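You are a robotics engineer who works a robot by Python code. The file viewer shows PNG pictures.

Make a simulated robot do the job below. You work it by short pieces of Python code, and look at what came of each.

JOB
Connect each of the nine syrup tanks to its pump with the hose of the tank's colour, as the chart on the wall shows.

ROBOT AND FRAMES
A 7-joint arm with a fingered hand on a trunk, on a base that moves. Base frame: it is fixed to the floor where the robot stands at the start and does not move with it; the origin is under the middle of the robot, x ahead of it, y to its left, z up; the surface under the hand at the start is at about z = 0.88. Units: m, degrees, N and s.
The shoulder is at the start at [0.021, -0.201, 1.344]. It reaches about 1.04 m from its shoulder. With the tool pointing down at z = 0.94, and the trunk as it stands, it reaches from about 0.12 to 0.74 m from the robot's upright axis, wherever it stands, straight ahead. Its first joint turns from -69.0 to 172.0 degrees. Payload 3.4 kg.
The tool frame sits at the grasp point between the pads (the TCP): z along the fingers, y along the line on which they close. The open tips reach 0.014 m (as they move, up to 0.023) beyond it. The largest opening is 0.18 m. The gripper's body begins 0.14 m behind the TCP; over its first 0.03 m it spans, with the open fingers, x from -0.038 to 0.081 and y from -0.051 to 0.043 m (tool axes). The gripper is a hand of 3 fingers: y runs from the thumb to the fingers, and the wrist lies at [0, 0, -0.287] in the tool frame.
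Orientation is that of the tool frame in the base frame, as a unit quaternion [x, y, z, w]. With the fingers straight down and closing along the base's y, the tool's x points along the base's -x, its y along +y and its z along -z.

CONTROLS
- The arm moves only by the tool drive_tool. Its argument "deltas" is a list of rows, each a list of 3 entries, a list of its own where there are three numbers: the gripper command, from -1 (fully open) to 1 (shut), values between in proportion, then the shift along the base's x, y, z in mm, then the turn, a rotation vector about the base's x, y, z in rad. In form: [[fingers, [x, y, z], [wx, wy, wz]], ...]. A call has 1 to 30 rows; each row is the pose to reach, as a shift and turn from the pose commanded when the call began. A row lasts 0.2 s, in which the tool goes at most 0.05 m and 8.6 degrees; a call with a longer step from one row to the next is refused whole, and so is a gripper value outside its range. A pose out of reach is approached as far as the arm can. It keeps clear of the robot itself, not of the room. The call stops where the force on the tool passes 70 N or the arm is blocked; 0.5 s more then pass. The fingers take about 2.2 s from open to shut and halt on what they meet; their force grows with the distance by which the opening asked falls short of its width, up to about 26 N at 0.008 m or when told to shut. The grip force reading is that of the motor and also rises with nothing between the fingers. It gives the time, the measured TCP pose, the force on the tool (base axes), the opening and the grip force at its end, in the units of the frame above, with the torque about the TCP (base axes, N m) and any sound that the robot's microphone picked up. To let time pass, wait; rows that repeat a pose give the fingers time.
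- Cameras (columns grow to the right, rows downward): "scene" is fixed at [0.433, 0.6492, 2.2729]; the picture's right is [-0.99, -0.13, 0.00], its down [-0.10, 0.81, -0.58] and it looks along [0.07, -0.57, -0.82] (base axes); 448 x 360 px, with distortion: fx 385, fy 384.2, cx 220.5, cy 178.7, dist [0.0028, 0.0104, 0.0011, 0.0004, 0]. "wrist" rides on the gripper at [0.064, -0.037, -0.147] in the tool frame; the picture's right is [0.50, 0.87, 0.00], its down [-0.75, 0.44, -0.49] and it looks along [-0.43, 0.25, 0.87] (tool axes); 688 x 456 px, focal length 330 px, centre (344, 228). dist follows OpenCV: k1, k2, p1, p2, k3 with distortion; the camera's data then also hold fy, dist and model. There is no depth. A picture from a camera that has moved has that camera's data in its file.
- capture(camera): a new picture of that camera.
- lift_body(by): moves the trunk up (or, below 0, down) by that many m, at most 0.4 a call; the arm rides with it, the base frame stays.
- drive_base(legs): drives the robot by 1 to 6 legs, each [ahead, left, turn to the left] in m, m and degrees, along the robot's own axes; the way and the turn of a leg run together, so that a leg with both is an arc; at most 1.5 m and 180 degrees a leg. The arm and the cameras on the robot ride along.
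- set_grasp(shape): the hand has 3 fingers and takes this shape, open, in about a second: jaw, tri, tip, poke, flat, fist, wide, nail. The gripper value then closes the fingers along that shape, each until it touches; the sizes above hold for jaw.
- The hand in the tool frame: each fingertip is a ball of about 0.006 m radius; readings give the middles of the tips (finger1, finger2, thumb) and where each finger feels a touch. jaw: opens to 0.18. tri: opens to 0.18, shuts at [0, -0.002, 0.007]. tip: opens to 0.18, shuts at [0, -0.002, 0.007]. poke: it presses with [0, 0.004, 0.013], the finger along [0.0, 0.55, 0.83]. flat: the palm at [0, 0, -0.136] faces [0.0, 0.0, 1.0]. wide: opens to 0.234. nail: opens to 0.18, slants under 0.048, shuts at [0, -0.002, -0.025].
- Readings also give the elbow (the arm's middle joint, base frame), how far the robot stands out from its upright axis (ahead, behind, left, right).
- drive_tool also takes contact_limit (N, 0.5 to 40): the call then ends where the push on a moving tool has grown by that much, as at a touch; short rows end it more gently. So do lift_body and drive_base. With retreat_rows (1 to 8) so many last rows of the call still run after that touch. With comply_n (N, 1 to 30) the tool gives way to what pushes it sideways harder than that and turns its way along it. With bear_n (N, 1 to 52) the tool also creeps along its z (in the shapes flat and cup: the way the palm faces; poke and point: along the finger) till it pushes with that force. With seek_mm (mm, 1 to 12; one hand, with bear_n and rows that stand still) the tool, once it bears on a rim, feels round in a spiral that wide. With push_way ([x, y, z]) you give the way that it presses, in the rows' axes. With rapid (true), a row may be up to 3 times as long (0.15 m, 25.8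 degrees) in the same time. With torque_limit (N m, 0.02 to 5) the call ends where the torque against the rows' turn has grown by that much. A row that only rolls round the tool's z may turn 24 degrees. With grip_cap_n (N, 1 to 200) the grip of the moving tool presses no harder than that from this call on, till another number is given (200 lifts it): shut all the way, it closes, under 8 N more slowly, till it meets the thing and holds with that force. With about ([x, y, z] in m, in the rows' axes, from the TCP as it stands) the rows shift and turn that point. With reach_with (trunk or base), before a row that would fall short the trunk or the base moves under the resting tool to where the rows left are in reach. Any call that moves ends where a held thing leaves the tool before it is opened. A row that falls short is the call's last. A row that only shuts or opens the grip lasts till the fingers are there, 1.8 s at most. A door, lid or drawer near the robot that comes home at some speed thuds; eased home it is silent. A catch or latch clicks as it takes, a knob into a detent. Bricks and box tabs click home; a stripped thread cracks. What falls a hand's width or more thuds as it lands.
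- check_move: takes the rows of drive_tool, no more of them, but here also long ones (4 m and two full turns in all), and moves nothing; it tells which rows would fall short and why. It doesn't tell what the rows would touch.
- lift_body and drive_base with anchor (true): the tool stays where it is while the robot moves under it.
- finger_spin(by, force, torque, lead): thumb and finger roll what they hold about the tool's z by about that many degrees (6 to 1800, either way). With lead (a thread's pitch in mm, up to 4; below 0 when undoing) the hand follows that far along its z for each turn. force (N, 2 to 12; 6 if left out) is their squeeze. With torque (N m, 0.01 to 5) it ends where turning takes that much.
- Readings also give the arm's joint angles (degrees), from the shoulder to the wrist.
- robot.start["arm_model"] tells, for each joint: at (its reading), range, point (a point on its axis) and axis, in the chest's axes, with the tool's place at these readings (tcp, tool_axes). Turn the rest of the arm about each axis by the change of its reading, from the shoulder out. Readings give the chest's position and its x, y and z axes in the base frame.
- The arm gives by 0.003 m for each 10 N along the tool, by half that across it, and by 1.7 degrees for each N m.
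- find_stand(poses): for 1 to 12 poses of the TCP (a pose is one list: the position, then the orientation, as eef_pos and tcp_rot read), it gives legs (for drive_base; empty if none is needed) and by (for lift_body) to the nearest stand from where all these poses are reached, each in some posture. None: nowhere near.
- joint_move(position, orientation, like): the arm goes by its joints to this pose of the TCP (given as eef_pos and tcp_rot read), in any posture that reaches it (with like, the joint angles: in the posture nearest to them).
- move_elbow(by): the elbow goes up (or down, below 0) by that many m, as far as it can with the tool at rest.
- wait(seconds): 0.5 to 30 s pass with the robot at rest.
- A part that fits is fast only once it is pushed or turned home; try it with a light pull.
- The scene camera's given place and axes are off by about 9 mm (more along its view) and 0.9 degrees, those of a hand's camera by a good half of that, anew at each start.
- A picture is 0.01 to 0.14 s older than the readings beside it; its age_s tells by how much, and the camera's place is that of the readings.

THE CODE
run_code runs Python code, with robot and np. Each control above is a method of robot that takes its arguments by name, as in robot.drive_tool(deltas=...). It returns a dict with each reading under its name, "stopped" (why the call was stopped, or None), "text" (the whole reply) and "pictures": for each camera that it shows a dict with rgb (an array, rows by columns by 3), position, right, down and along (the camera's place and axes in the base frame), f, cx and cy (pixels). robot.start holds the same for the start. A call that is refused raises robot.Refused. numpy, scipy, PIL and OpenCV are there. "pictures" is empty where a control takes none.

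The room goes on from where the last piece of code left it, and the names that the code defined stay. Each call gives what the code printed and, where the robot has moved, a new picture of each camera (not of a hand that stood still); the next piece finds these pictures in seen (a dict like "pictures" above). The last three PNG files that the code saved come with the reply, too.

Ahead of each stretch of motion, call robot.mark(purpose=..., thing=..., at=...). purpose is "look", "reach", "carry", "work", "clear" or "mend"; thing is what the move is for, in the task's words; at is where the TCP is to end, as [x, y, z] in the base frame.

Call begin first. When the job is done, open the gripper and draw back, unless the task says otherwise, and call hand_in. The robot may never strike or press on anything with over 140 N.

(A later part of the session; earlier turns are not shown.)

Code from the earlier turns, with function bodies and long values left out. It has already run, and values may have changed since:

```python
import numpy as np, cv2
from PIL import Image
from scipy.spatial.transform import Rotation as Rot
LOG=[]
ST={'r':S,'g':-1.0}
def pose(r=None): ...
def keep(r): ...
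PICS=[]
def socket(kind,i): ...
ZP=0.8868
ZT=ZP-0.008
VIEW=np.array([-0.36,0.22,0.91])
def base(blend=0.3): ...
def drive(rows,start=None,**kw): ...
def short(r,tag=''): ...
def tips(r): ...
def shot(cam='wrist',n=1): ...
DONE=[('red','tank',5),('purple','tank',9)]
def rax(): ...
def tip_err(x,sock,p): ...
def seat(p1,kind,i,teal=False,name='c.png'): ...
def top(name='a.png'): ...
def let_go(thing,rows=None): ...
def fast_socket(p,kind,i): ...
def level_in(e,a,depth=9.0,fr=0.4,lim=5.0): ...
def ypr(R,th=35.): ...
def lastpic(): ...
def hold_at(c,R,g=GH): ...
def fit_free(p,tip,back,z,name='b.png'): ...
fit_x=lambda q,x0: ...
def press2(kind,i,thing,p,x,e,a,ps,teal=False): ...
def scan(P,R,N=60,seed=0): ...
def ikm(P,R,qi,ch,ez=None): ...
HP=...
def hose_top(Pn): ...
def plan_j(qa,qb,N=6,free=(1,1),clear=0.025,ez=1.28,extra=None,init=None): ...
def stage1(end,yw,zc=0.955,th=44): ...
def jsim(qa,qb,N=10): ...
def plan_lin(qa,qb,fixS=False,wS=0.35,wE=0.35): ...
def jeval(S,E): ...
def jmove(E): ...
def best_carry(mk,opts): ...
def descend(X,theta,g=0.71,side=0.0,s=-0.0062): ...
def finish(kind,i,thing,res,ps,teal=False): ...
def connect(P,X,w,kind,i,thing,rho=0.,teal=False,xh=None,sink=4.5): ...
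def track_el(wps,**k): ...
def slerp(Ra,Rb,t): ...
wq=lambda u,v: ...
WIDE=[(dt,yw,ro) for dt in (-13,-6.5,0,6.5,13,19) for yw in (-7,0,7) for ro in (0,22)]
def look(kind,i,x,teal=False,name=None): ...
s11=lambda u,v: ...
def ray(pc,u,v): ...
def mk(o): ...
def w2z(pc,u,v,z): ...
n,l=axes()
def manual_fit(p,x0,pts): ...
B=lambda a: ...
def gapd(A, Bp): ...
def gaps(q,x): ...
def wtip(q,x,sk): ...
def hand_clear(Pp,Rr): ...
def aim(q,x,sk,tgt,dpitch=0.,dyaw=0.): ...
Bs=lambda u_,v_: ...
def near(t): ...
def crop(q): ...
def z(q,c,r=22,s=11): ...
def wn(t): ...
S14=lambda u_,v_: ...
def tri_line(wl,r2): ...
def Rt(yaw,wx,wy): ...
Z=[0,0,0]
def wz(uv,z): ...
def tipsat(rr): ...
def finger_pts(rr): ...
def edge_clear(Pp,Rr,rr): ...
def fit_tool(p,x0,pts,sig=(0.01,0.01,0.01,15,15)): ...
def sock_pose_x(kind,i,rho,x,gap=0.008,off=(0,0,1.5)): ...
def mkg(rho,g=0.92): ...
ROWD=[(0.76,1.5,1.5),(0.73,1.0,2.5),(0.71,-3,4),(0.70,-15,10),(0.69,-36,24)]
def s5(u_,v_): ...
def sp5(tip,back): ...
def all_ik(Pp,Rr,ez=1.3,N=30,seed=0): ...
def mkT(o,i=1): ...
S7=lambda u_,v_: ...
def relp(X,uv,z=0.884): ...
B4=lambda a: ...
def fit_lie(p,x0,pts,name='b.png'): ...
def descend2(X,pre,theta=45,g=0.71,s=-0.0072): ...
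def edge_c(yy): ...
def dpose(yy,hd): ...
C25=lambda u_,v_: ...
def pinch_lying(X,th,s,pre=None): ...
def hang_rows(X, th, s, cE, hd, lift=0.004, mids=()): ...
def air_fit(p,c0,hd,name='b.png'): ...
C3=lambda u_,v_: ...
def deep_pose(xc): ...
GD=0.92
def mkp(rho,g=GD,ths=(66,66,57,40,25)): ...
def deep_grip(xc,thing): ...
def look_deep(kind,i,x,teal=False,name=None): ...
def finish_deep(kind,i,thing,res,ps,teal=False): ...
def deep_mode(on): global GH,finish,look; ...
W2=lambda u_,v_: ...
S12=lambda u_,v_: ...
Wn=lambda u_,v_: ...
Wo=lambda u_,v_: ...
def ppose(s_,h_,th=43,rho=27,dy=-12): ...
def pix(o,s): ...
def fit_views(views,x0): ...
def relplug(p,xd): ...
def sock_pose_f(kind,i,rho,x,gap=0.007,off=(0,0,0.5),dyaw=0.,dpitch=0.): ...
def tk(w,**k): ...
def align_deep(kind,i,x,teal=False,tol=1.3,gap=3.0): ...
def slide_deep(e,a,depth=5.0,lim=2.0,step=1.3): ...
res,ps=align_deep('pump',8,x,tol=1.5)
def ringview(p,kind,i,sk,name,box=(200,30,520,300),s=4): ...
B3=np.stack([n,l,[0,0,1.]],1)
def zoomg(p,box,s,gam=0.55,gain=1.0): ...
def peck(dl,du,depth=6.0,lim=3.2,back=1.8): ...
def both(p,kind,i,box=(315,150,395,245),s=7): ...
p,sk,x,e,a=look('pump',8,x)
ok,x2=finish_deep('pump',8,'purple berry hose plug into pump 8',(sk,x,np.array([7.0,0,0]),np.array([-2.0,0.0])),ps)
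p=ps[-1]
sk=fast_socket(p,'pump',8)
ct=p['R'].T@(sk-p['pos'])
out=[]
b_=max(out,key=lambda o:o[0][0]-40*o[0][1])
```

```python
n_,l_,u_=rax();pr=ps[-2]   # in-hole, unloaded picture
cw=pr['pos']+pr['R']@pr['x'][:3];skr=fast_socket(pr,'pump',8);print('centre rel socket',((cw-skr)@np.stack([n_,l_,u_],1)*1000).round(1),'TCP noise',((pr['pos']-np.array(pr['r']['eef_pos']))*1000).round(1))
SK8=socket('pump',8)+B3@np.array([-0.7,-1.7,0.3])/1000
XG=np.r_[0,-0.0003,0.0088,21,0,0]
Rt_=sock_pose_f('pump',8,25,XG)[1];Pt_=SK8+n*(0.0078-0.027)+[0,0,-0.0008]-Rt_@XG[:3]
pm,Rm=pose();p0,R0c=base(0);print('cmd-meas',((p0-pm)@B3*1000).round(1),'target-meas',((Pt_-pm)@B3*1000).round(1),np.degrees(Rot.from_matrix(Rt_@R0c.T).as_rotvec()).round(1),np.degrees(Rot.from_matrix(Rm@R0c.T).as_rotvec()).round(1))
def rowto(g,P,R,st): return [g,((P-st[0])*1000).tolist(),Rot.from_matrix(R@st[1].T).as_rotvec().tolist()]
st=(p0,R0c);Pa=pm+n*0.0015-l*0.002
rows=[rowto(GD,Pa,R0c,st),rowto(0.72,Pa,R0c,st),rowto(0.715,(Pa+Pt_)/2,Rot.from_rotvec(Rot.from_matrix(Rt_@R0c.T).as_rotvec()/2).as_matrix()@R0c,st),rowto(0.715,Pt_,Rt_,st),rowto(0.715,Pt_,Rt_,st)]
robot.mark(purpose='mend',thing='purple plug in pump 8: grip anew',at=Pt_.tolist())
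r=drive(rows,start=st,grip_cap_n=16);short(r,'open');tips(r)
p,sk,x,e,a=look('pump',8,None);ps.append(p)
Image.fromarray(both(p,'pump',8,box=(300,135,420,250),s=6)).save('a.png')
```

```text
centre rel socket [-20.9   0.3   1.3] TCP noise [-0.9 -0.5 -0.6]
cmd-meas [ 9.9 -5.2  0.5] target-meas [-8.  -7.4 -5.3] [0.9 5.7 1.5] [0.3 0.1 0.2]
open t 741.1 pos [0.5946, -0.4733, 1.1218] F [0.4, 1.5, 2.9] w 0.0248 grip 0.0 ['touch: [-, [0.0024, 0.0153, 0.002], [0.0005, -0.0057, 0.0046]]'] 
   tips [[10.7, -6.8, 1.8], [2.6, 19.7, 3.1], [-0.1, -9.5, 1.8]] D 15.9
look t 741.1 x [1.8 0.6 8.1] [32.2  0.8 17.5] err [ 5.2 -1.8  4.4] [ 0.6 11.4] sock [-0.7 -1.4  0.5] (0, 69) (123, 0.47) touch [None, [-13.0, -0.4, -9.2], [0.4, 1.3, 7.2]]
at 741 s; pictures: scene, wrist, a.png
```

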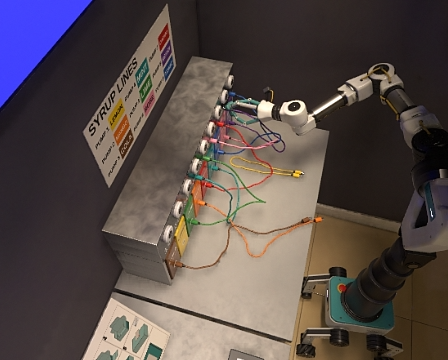

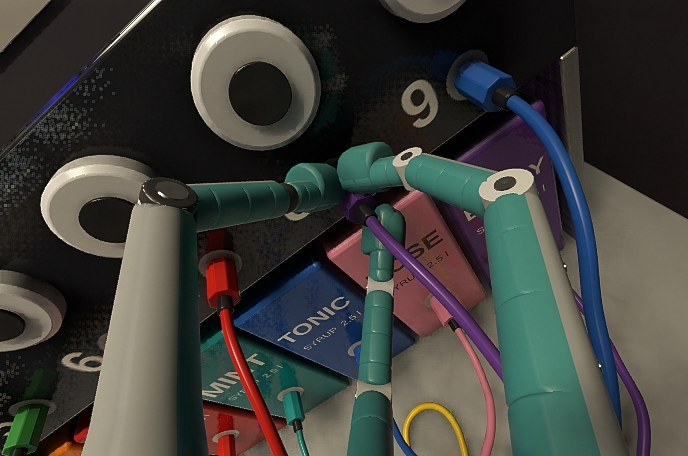

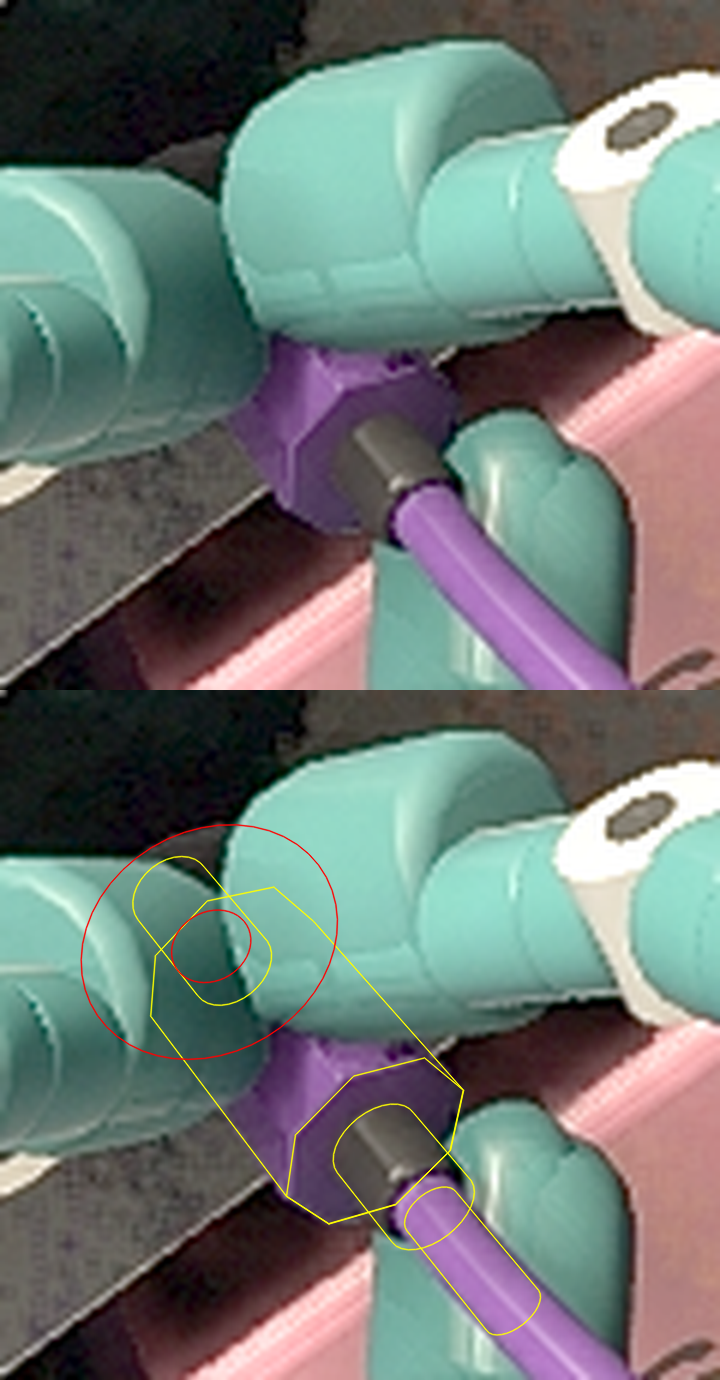

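```python
r=keep(robot.wait(seconds=0.5));short(r,'wait');tips(r)
p,sk,x,e,a=look('pump',8,None);ps.append(p)
Image.fromarray(both(p,'pump',8,box=(280,125,430,260),s=5)).save('a.png')
for r_ in LOG[-5:]: print(r_['time'],r_['gripper_width'],r_['grip_force'],(np.array(r_['fingertips'])*1000).round(1).tolist())
print(LOG[-2]['text'][:900])
```

```text
wait t 741.6 pos [0.5945, -0.4741, 1.1223] F [2.3, 1.6, 3.4] w 0.0239 grip 0.0 ['mean force: [1.4, 0.56, 2.88]', 'touch: [-, [0.0014, 0.0164, 0.004], [0.0003, -0.0053, 0.0036]]'] 
   tips [[10.9, -6.8, 2.6], [2.5, 19.8, 2.2], [0.4, -8.3, 2.1]] D 14.8
look t 741.6 x [1.7 0.3 7.8] [35.3 -0.8 18.3] err [ 3.  -2.6  7. ] [-0.9 14.3] sock [-1.1 -1.5 -0.1] (0, 63) (128, 0.44) touch [None, [-12.3, 0.2, -11.0], [-0.2, 1.4, 7.0]]
734.7 0.0176 16.5 [[10.2, 1.0, 5.3], [-11.1, 9.4, 6.4], [-0.1, -9.0, 4.5]]
736.5 0.0176 15.9 [[10.2, 1.0, 5.3], [-11.1, 9.4, 6.4], [-0.1, -9.0, 4.5]]
738.7 0.0163 25.7 [[6.7, -10.2, 1.8], [4.9, 17.8, 1.9], [-0.1, -3.3, 0.3]]
741.1 0.0248 0.0 [[10.7, -6.8, 1.8], [2.6, 19.7, 3.1], [-0.1, -9.5, 1.8]]
741.6 0.0239 0.0 [[10.9, -6.8, 2.6], [2.5, 19.8, 2.2], [0.4, -8.3, 2.1]]
time: 741.1
eef_pos: [0.5946, -0.4733, 1.1218]
tcp_rot: [0.622, -0.524, 0.535, -0.228]
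ft_force: [0.4, 1.5, 2.9]
moment: [-0.03, -0.01, 0.01]
gripper_width: 0.0248
grip_force: 0.0
shape: jaw
fingertips: [[0.0107, -0.0068, 0.0018], [0.0026, 0.0197, 0.0031], [-0.0001, -0.0095, 0.0018]]
touch: [-, [0.0024, 0.0153, 0.002], [0.0005, -0.0057, 0.0046]]
joint angles: [66.8, 77.2, -86.4, 112.8, -1.5, -51.7, -111.0]
elbow: [0.0208, -0.5714, 1.2598]
joints allow a turn about the tool's z of: [360.0, -70.0]
trunk travel left (down, up): [-0.411, 0.132]
robot x, y, heading: [-0.1074, -0.0031, 0.3]
stands out: [0.72, 0.277, 0.238, 0.649]
chest position: [-0.1029, -0.0059, 1.3051]
chest axes: [[0.9999, 0.0, -0.0139], [0.0, 1.0, 0.0053], [0.0139, -0.0053, 0.9999]]
at 742 s; pictures: scene, wrist, a.png
```

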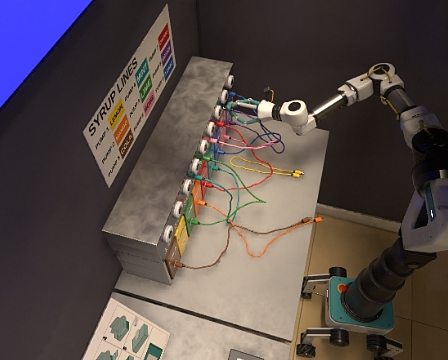

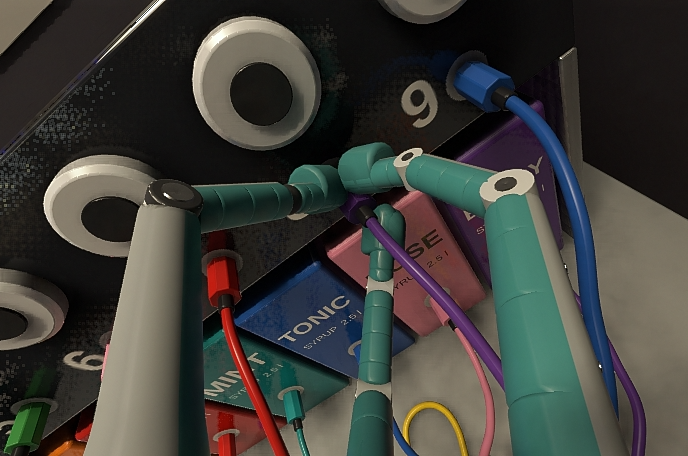

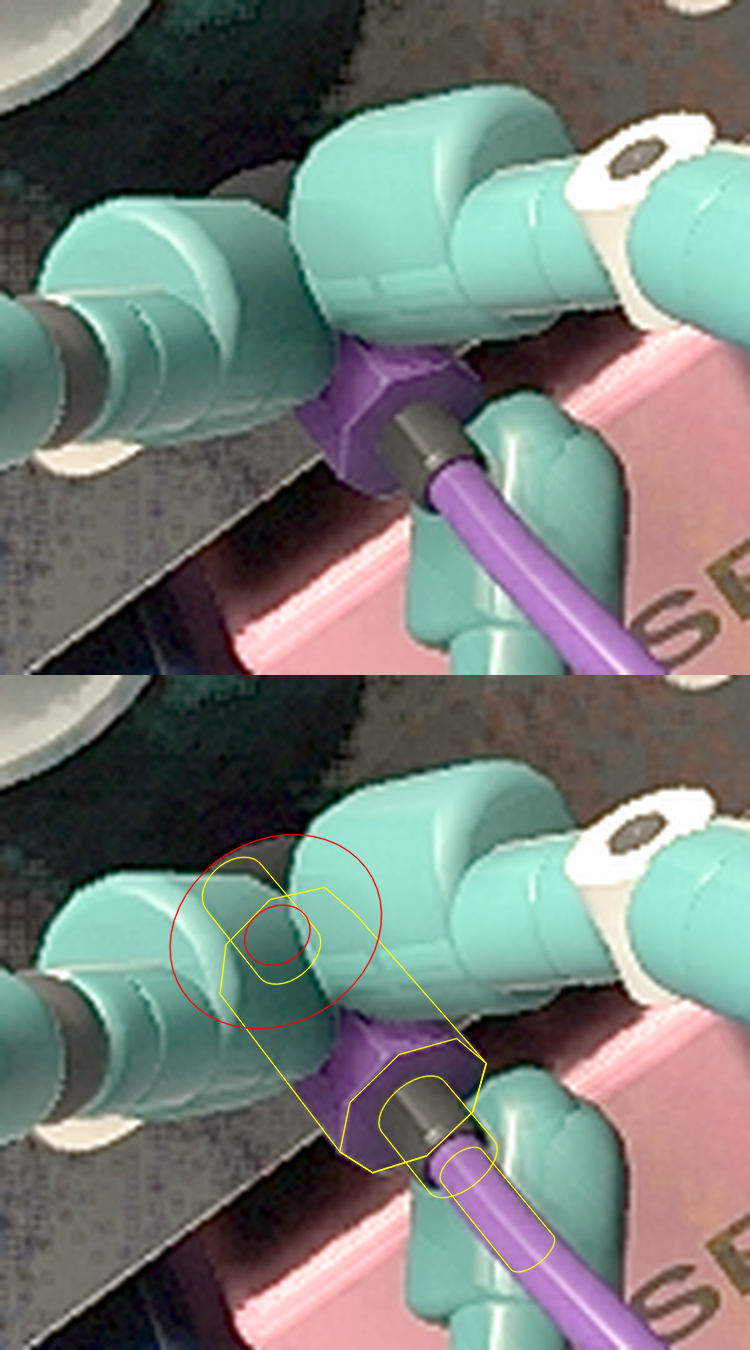

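```python
r=drive([[0.64,Z,Z],[0.55,Z,Z],[0.55,Z,Z]]);short(r,'open');tips(r)
p=shot();ps.append(p);sk=fast_socket(p,'pump',8)
x=fit_wide(p,np.r_[0.001,0.002,0.011,30,0,0],False,hyp=WIDE,span=12,sy=8);e,a=tip_err(p['xraw'],sk,p);print((p['xraw'][:3]*1000).round(1),p['xraw'][3:].round(1),p['fit'],e.round(1),a.round(1))
Image.fromarray(both(p,'pump',8,box=(280,125,430,260),s=5)).save('a.png')
```

```text
open t 743.0 pos [0.5941, -0.475, 1.1204] F [0.6, -0.1, -0.7] w 0.0414 grip 0.1 ['mean force: [0.13, 0.29, 0.98]'] 
   tips [[23.6, 12.7, 7.4], [-22.9, 13.3, 6.7], [0.6, -27.4, 6.5]] D 40.4
[-0.2  0.   8.4] [29.4  0.2 22.8] (236, 0.5) [ 4.9 -0.   2. ] [0.2 8.3]
at 743 s; pictures: scene, wrist, a.png
```

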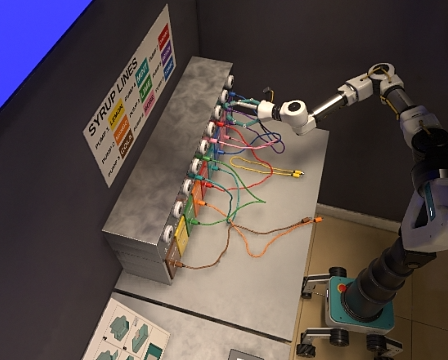

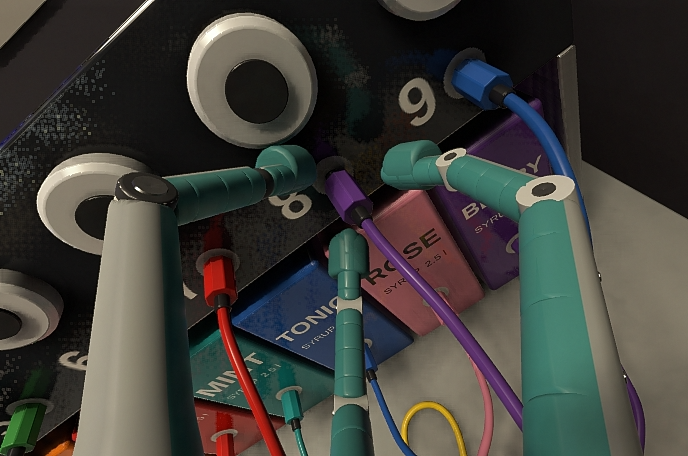

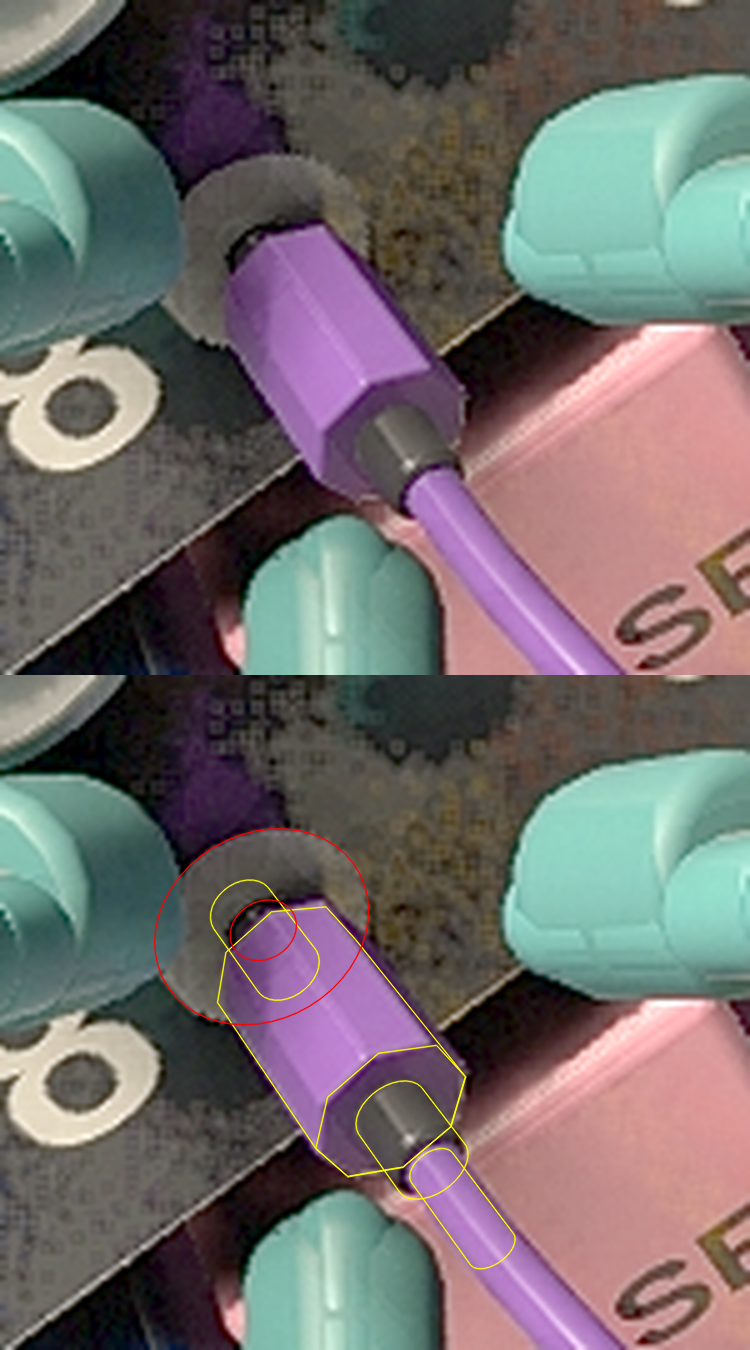

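```python
n_,l_,u_=rax();d=(u_*1.3+l_*0.5).tolist()
r=drive([[0.66,(u_*0.3).tolist(),Z],[0.75,(u_*0.6+l_*0.5).tolist(),Z],[0.83,d,Z],[GD,d,Z],[GD,d,Z]],grip_cap_n=16);short(r,'close');tips(r)
p,sk,x,e,a=look('pump',8,np.r_[0,0,0.0095,23,0,0]);ps.append(p)
Image.fromarray(both(p,'pump',8,box=(300,135,420,250),s=6)).save('a.png')
for j in (240,242,243): print((PICS[j]['tips']*1000).round(1).tolist())
```

```text
close t 745.4 pos [0.5953, -0.4737, 1.1207] F [1.5, -2.2, 0.1] w 0.0192 grip 16.1 ['mean force: [1.73, -0.88, 0.24]', 'touch: [[0.007, 0.0048, 0.006], [-0.0094, 0.0048, 0.0055], [-0.0016, -0.0088, 0.0064]]'] 
   tips [[9.3, 5.1, 6.5], [-11.3, 5.7, 6.1], [-0.1, -11.2, 5.6]] D 16.6
look t 745.4 x [-0.1  0.6  8.4] [27.8 -0.9 18.6] err [6.2 0.3 2. ] [-1.2  6.8] sock [-0.4 -2.1  2. ] (13, 67) (151, 0.39) touch [[-4.0, -7.2, -2.6], [-4.7, 9.2, -2.4], [2.6, 1.5, 9.2]]
[[9.7, 7.8, 5.7], [-9.1, 7.6, 5.3], [0.0, -12.8, 5.0]]
[[11.2, 6.6, 4.5], [-10.0, 7.3, 4.7], [0.0, -12.8, 5.0]]
[[11.4, 6.4, 5.4], [-9.1, 3.8, 4.9], [-0.6, -13.5, 3.7]]
at 745 s; pictures: scene, wrist, a.png
```

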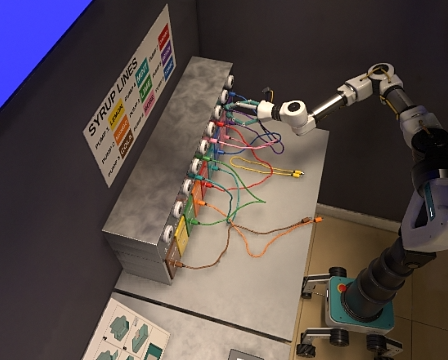

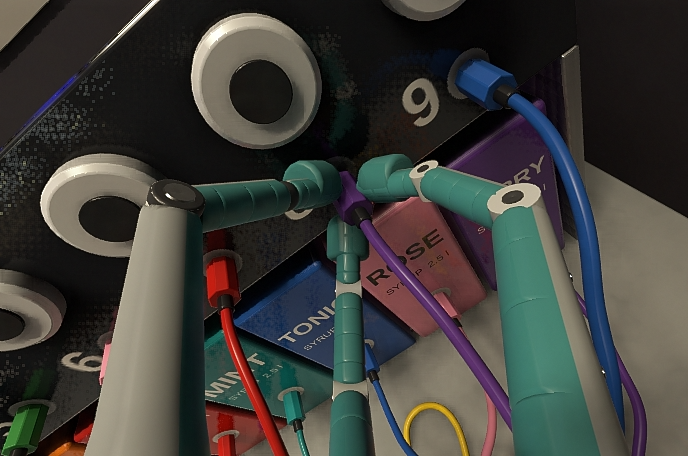

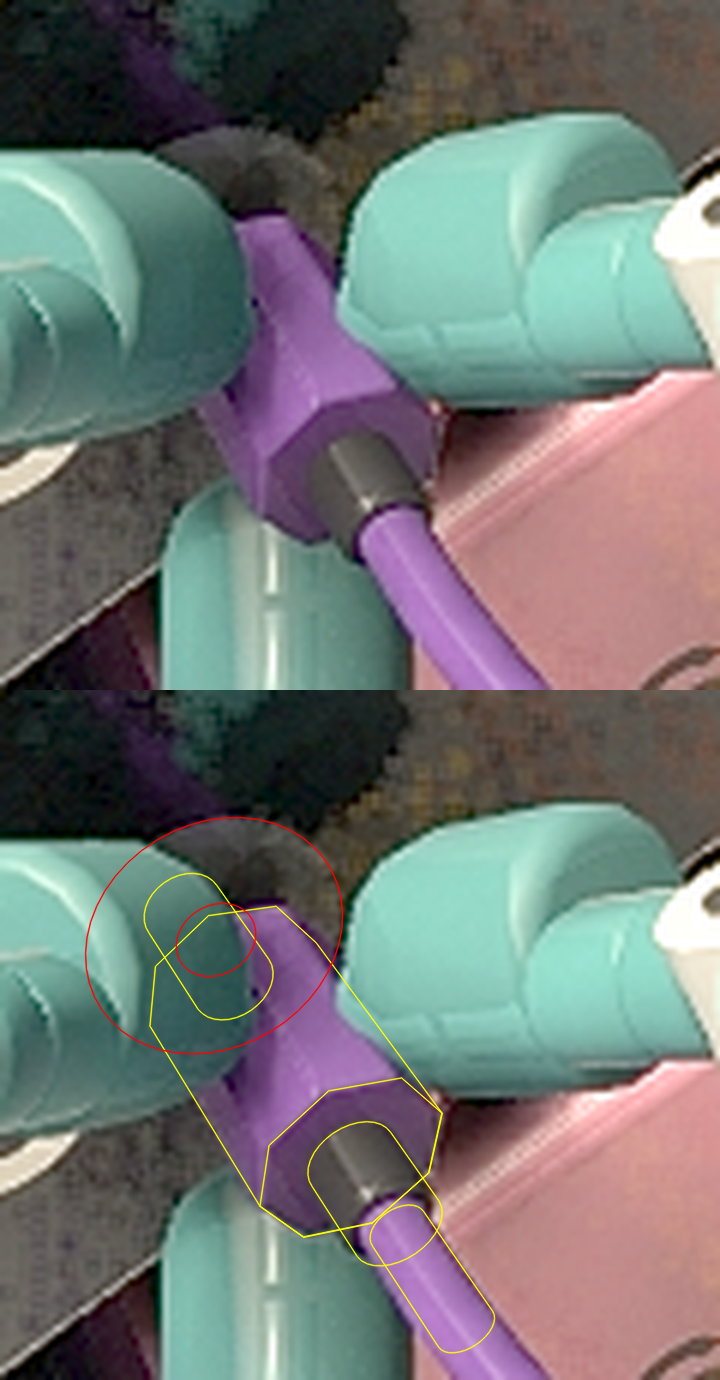

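```python
robot.mark(purpose='work',thing='purple berry hose plug into pump 8',at=(pose()[0]+n*0.01).tolist())
r=level_in(e,np.array([-1.2,5.5]),depth=8.3,fr=0.35,lim=4.5)
p,sk,x,e,a=look('pump',8,x);ps.append(p)
tp=np.array(r['fingertips'])*1000
if abs(tp[0,1]-tp[1,1])<4 and abs(a[1]-1.5)<4 and abs(a[0]+1)<4 and e[0]>5:
    ok,x2=finish_deep('pump',8,'purple berry hose plug into pump 8',(sk,x,e,a),ps);print(ok)
Image.fromarray(np.hstack([both(p,'pump',8,box=(300,135,420,250),s=5),both(ps[-1],'pump',8,box=(300,135,420,250),s=5) if 'xraw' in ps[-1] else np.vstack([zoomg(ps[-1],(300,135,420,250),5)]*2)])).save('a.png')
```

```text
level t 746.4 pos [0.5966, -0.4742, 1.1228] F [-1.2, -0.8, -1.0] w 0.0194 grip 16.2 ['touch: [[0.0071, 0.0049, 0.0064], [-0.0093, 0.005, 0.0051], [-0.0013, -0.0078, 0.0061]]'] 
   tips [[10.1, 5.9, 6.1], [-12.3, 7.1, 6.2], [-0.1, -11.2, 5.6]] D 17.7
look t 746.4 x [-0.4  1.2  8.4] [27.8 -1.1 18.7] err [6.4 0.5 1.9] [-1.3  5.5] sock [-0.4 -2.   0. ] (12, 73) (155, 0.4) touch [[-3.4, -7.5, -2.4], [-4.9, 8.8, -1.9], [2.1, 1.0, 9.0]]
at 746 s; pictures: scene, wrist, a.png
```

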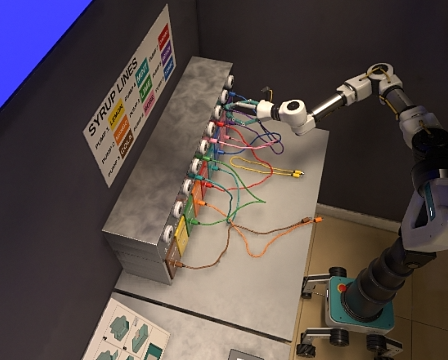

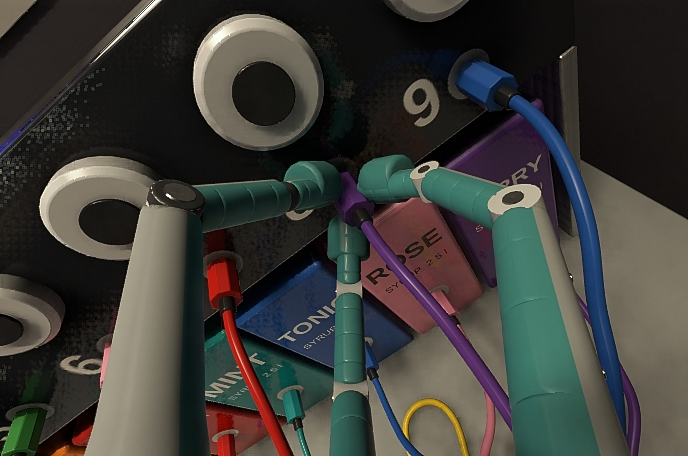

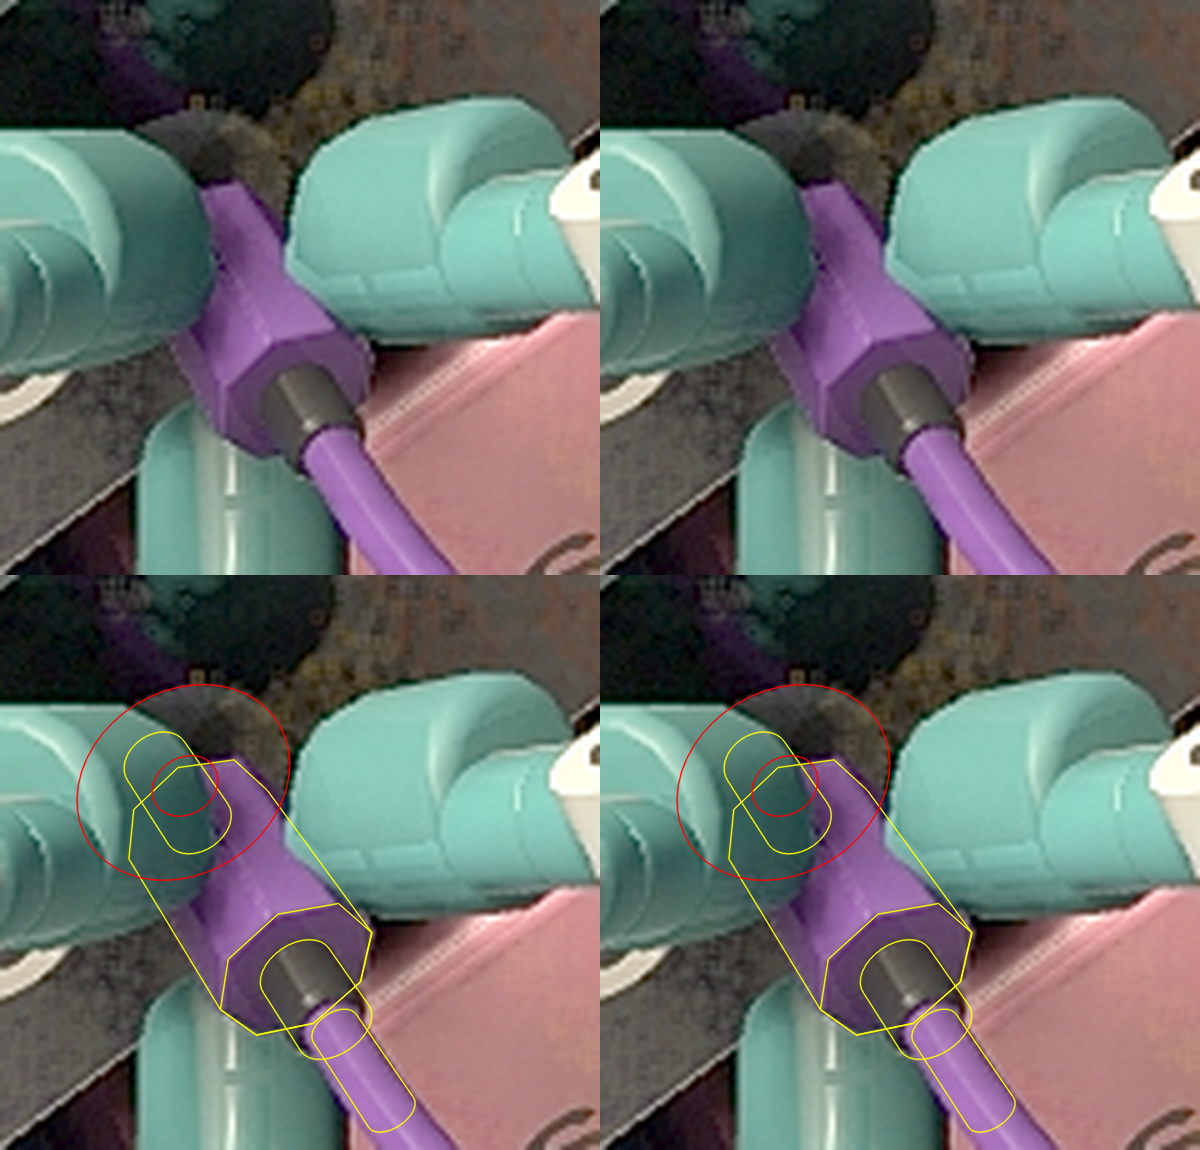

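```python
ok,x2=finish_deep('pump',8,'purple berry hose plug into pump 8',(sk,x,np.array([7.0,0,0]),np.array([-1.3,4.0])),ps);print(ok)
Image.fromarray(both(ps[-1],'pump',8,box=(300,135,420,250),s=5) if 'xraw' in ps[-1] else zoomg(ps[-1],(300,135,420,250),6)).save('a.png')
```

```text
press t 748.3 pos [0.6071, -0.4739, 1.1263] F [-19.8, 0.9, -1.9] w 0.0195 grip 26.2 ['touch: [[0.0065, 0.0054, 0.0055], [-0.0089, 0.0066, 0.0056], [-0.0009, -0.0056, 0.0044]]', 'heard: snap'] 
   tips [[9.7, 7.6, 5.7], [-11.7, 9.1, 6.3], [-0.4, -7.1, 2.5]] D 15.4
pull t 749.3 pos [0.6051, -0.4743, 1.1234] F [6.0, -1.6, 2.7] w 0.0198 grip 26.0 ['touch: [[0.0064, 0.004, 0.0055], [-0.0085, 0.0051, 0.0062], [-0.001, -0.0069, 0.0054]]'] 
look t 749.3 x [-0.7  1.6  7.6] [26.8  0.7 16.1] err [12.8  0.4  2.7] [0.4 4.4] sock [-1.  -1.7 -1.3] (0, 75) (129, 0.41) touch [[-3.0, -7.1, -1.2], [-2.7, 7.8, -2.5], [1.9, 0.3, 8.6]]
   pull 6.2 N, depth 12.8
True
at 749 s; pictures: scene, wrist, a.png
```

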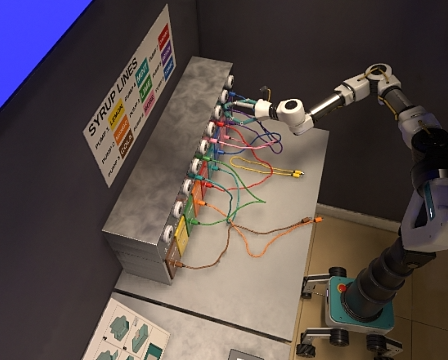

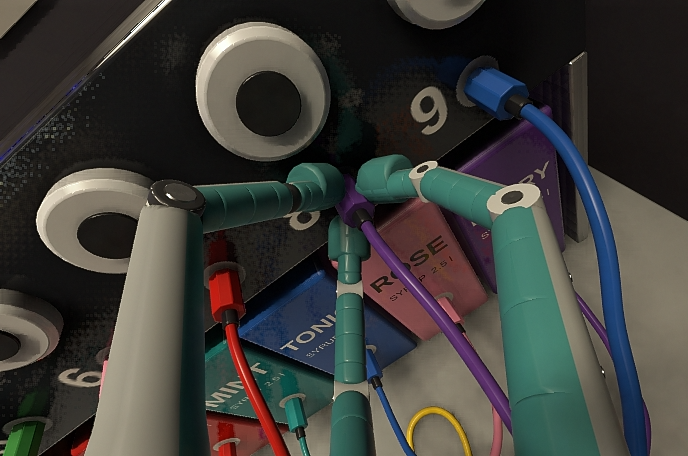

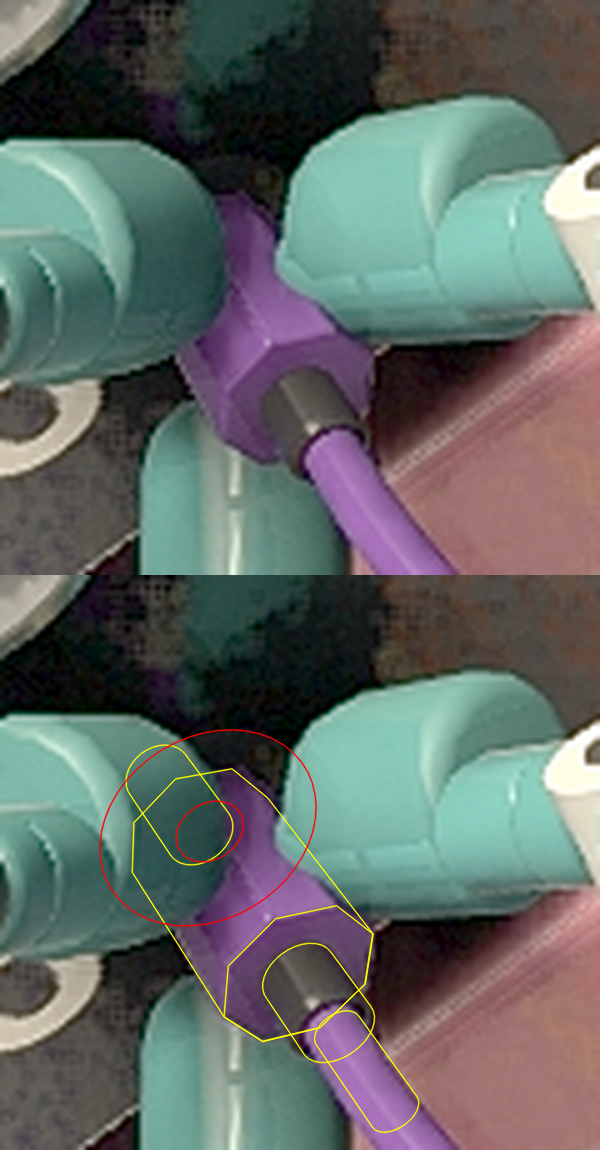

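```python
p1=let_go('purple berry hose in pump 8',ROWD);DONE.append('purple P8');tips(ST['r']);print(DONE,ST['r']['joint angles'])
seat(p1,'pump',8)
ps_=shot('scene',3);Image.fromarray(ps_['rgb'][60:330,140:380]).resize((240*5,270*5),Image.BICUBIC).save('a.png')
```

```text
let go t 751.0 pos [0.5656, -0.4595, 1.1449] F [0.1, 0.4, -0.9] w 0.0286 grip 0.1 [] 
   tips [[16.3, 8.4, 7.4], [-17.0, 10.0, 6.1], [0.4, -18.1, 6.5]] D 27.3
[('red', 'tank', 5), ('purple', 'tank', 9), ('blue', 'tank', 7), ('pink', 'tank', 8), ('blue', 'pump', 9), ('red', 'pump', 7), ('green', 'tank', 3), ('teal', 'tank', 6), ('pink', 'pump', 6), ('orange', 'tank', 4), ('teal', 'pump', 4), ('green', 'pump', 5), ('brown', 'tank', 1), 'purple P8'] [68.1, 79.8, -84.9, 120.7, 3.5, -57.8, -114.8]
at 751 s; pictures: scene, wrist, c.png, a.png
```

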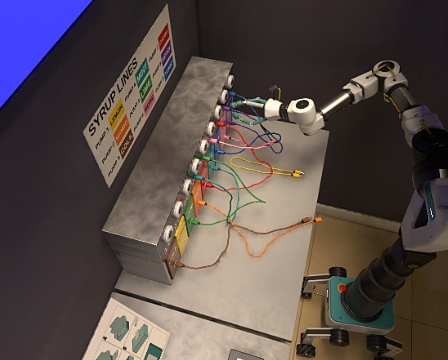

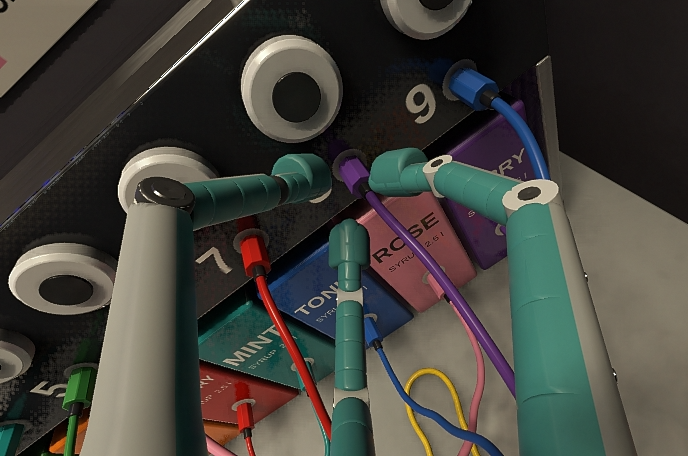

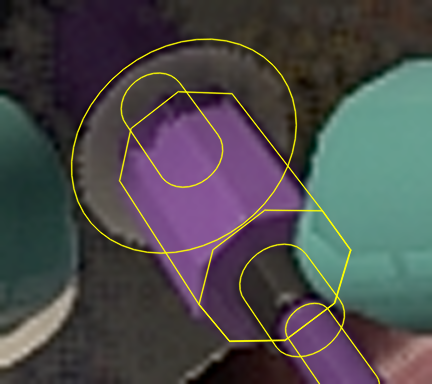

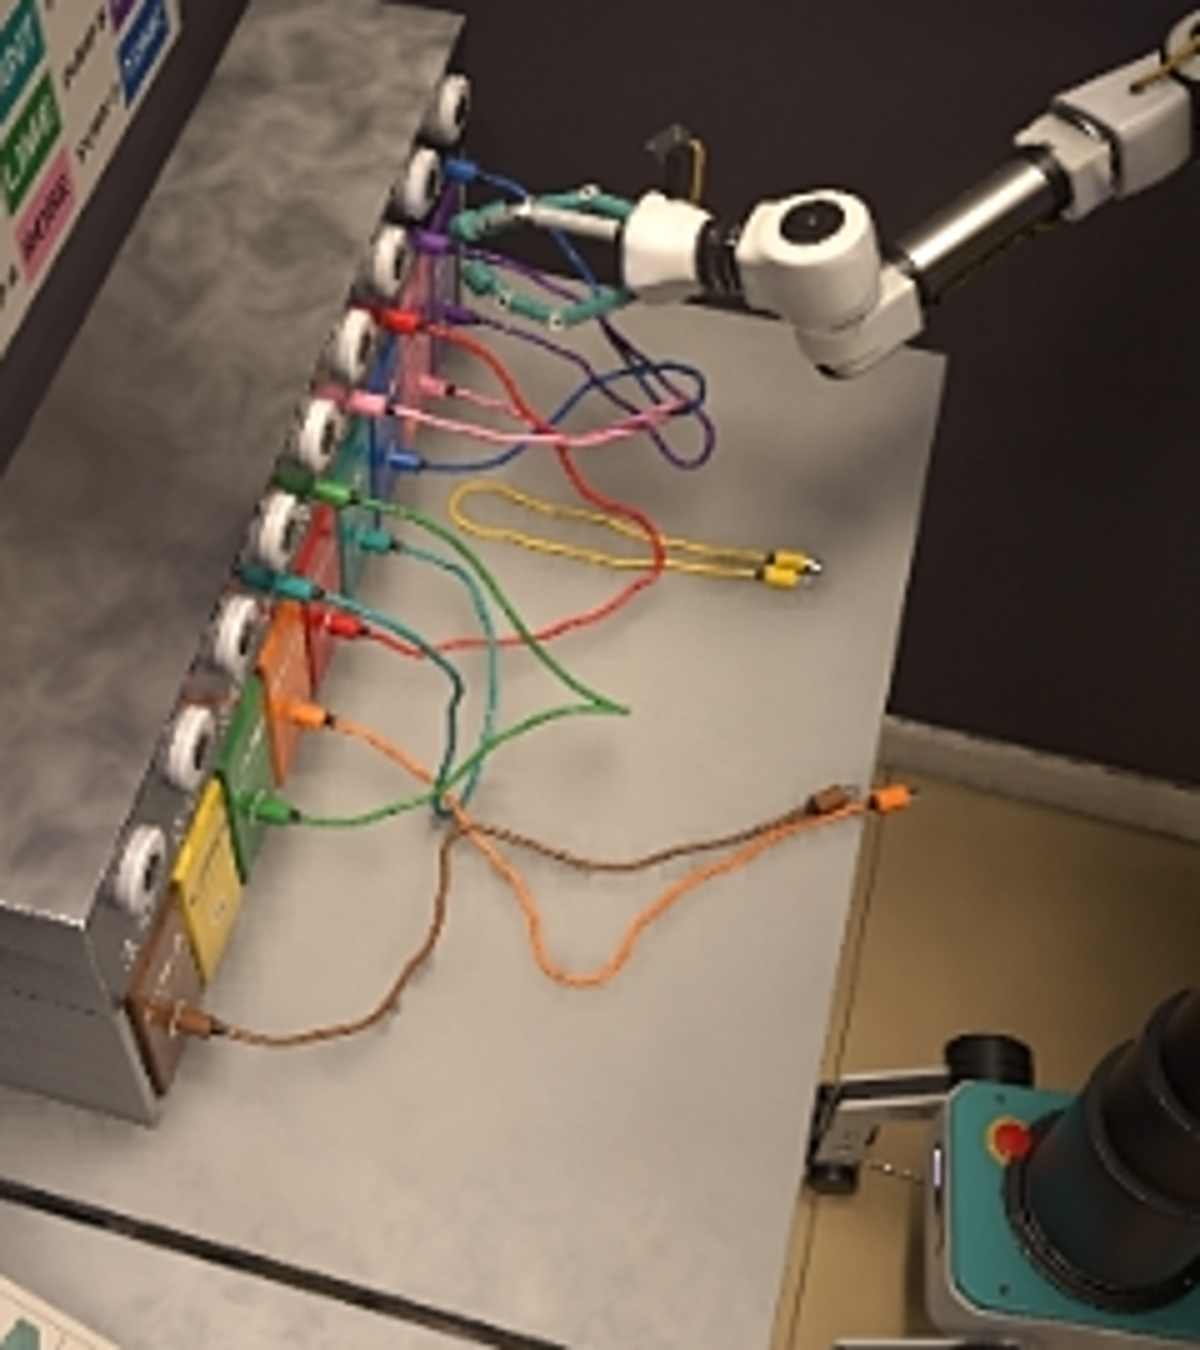

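```python
print(HP.round(3).tolist(),ZT,ZP,VIEW)
pS=top('a.png')
Image.fromarray(zoomg(p1,(150,200,600,456),3,0.8)).save('b.png')
# history of hand poses and joints for the last edge job
for r_ in LOG:
    if 590<r_['time']<614 or 664<r_['time']<694: print(r_['time'],r_['eef_pos'],ypr(pose(r_)[1]).round(0),np.round(r_['joint angles']).tolist(),r_['gripper_width'])
```

```text
[[0.0, 0.0, 0.007, 0.02], [0.055, 0.032, -0.06, 0.015], [-0.055, 0.032, -0.06, 0.015], [0.0, -0.062, -0.06, 0.015], [0.0, 0.0, -0.16, 0.05], [0.064, -0.037, -0.147, 0.03], [0.0, 0.0, -0.24, 0.045], [0.0, 0.0, -0.287, 0.06]] 0.8788 0.8868 [-0.36  0.22  0.91]
592.7 [0.2324, 0.1838, 0.9215] [166.  -0. -17.] [99.0, 1.0, -113.0, 108.0, 133.0, -53.0, 98.0] 0.029
594.3 [0.2147, 0.1716, 0.885] [166.  -0. -17.] [97.0, 1.0, -116.0, 111.0, 129.0, -48.0, 99.0] 0.0272
595.4 [0.2149, 0.1716, 0.8848] [166.  -0. -17.] [97.0, 1.0, -116.0, 111.0, 129.0, -48.0, 99.0] 0.0205
597.2 [0.1847, 0.1806, 0.8824] [166.  -0. -17.] [97.0, -2.0, -118.0, 114.0, 127.0, -44.0, 103.0] 0.0212
598.8 [0.1849, 0.1807, 0.8826] [166.  -0. -17.] [97.0, -2.0, -118.0, 114.0, 127.0, -44.0, 103.0] 0.0277
601.3 [0.2023, 0.1727, 0.8691] [170.  -0. -28.] [105.0, -9.0, -123.0, 118.0, 118.0, -38.0, 111.0] 0.028
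603.1 [0.2017, 0.1733, 0.867] [170.  -0. -28.] [105.0, -9.0, -123.0, 118.0, 118.0, -38.0, 111.0] 0.021
612.2 [0.6197, -0.1973, 1.1229] [-6. 48.  1.] [125.0, 18.0, -146.0, 132.0, 45.0, -94.0, -81.0] 0.0195
665.4 [0.6491, 0.1437, 0.9725] [ -8. -15.   0.] [68.0, 8.0, -100.0, 100.0, 9.0, -89.0, -63.0] 0.0284
666.9 [0.539, 0.1455, 0.9725] [ -8. -15.   0.] [68.0, 8.0, -100.0, 100.0, 9.0, -89.0, -63.0] 0.0277
672.4 [0.2513, -0.2975, 0.9407] [173.   0. -22.] [82.0, 63.0, -93.0, 114.0, 110.0, -100.0, 59.0] 0.027
673.9 [0.2322, -0.3174, 0.903] [167.  -0. -20.] [78.0, 66.0, -94.0, 112.0, 109.0, -96.0, 59.0] 0.0265
675.3 [0.2314, -0.3177, 0.8997] [167.  -0. -20.] [77.0, 66.0, -94.0, 112.0, 108.0, -95.0, 59.0] 0.0255
676.8 [0.2317, -0.3148, 0.8967] [167.  -0. -20.] [77.0, 66.0, -94.0, 112.0, 108.0, -95.0, 59.0] 0.022
678.8 [0.1229, -0.2911, 0.8821] [169.   0. -28.] [71.0, 78.0, -96.0, 138.0, 94.0, -86.0, 70.0] 0.0199
680.5 [0.1228, -0.2911, 0.882] [169.   0. -28.] [71.0, 78.0, -96.0, 138.0, 94.0, -86.0, 70.0] 0.028
681.9 [0.1375, -0.2918, 0.8705] [168.   0. -25.] [71.0, 75.0, -96.0, 133.0, 96.0, -86.0, 68.0] 0.0281
683.6 [0.1374, -0.2919, 0.8703] [168.   0. -25.] [71.0, 75.0, -96.0, 133.0, 96.0, -86.0, 68.0] 0.0215
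693.0 [0.5815, -0.473, 1.1221] [-3. 16. 17.] [74.0, 82.0, -97.0, 113.0, -9.0, -44.0, -93.0] 0.0207
at 751 s; pictures: a.png, b.png
```

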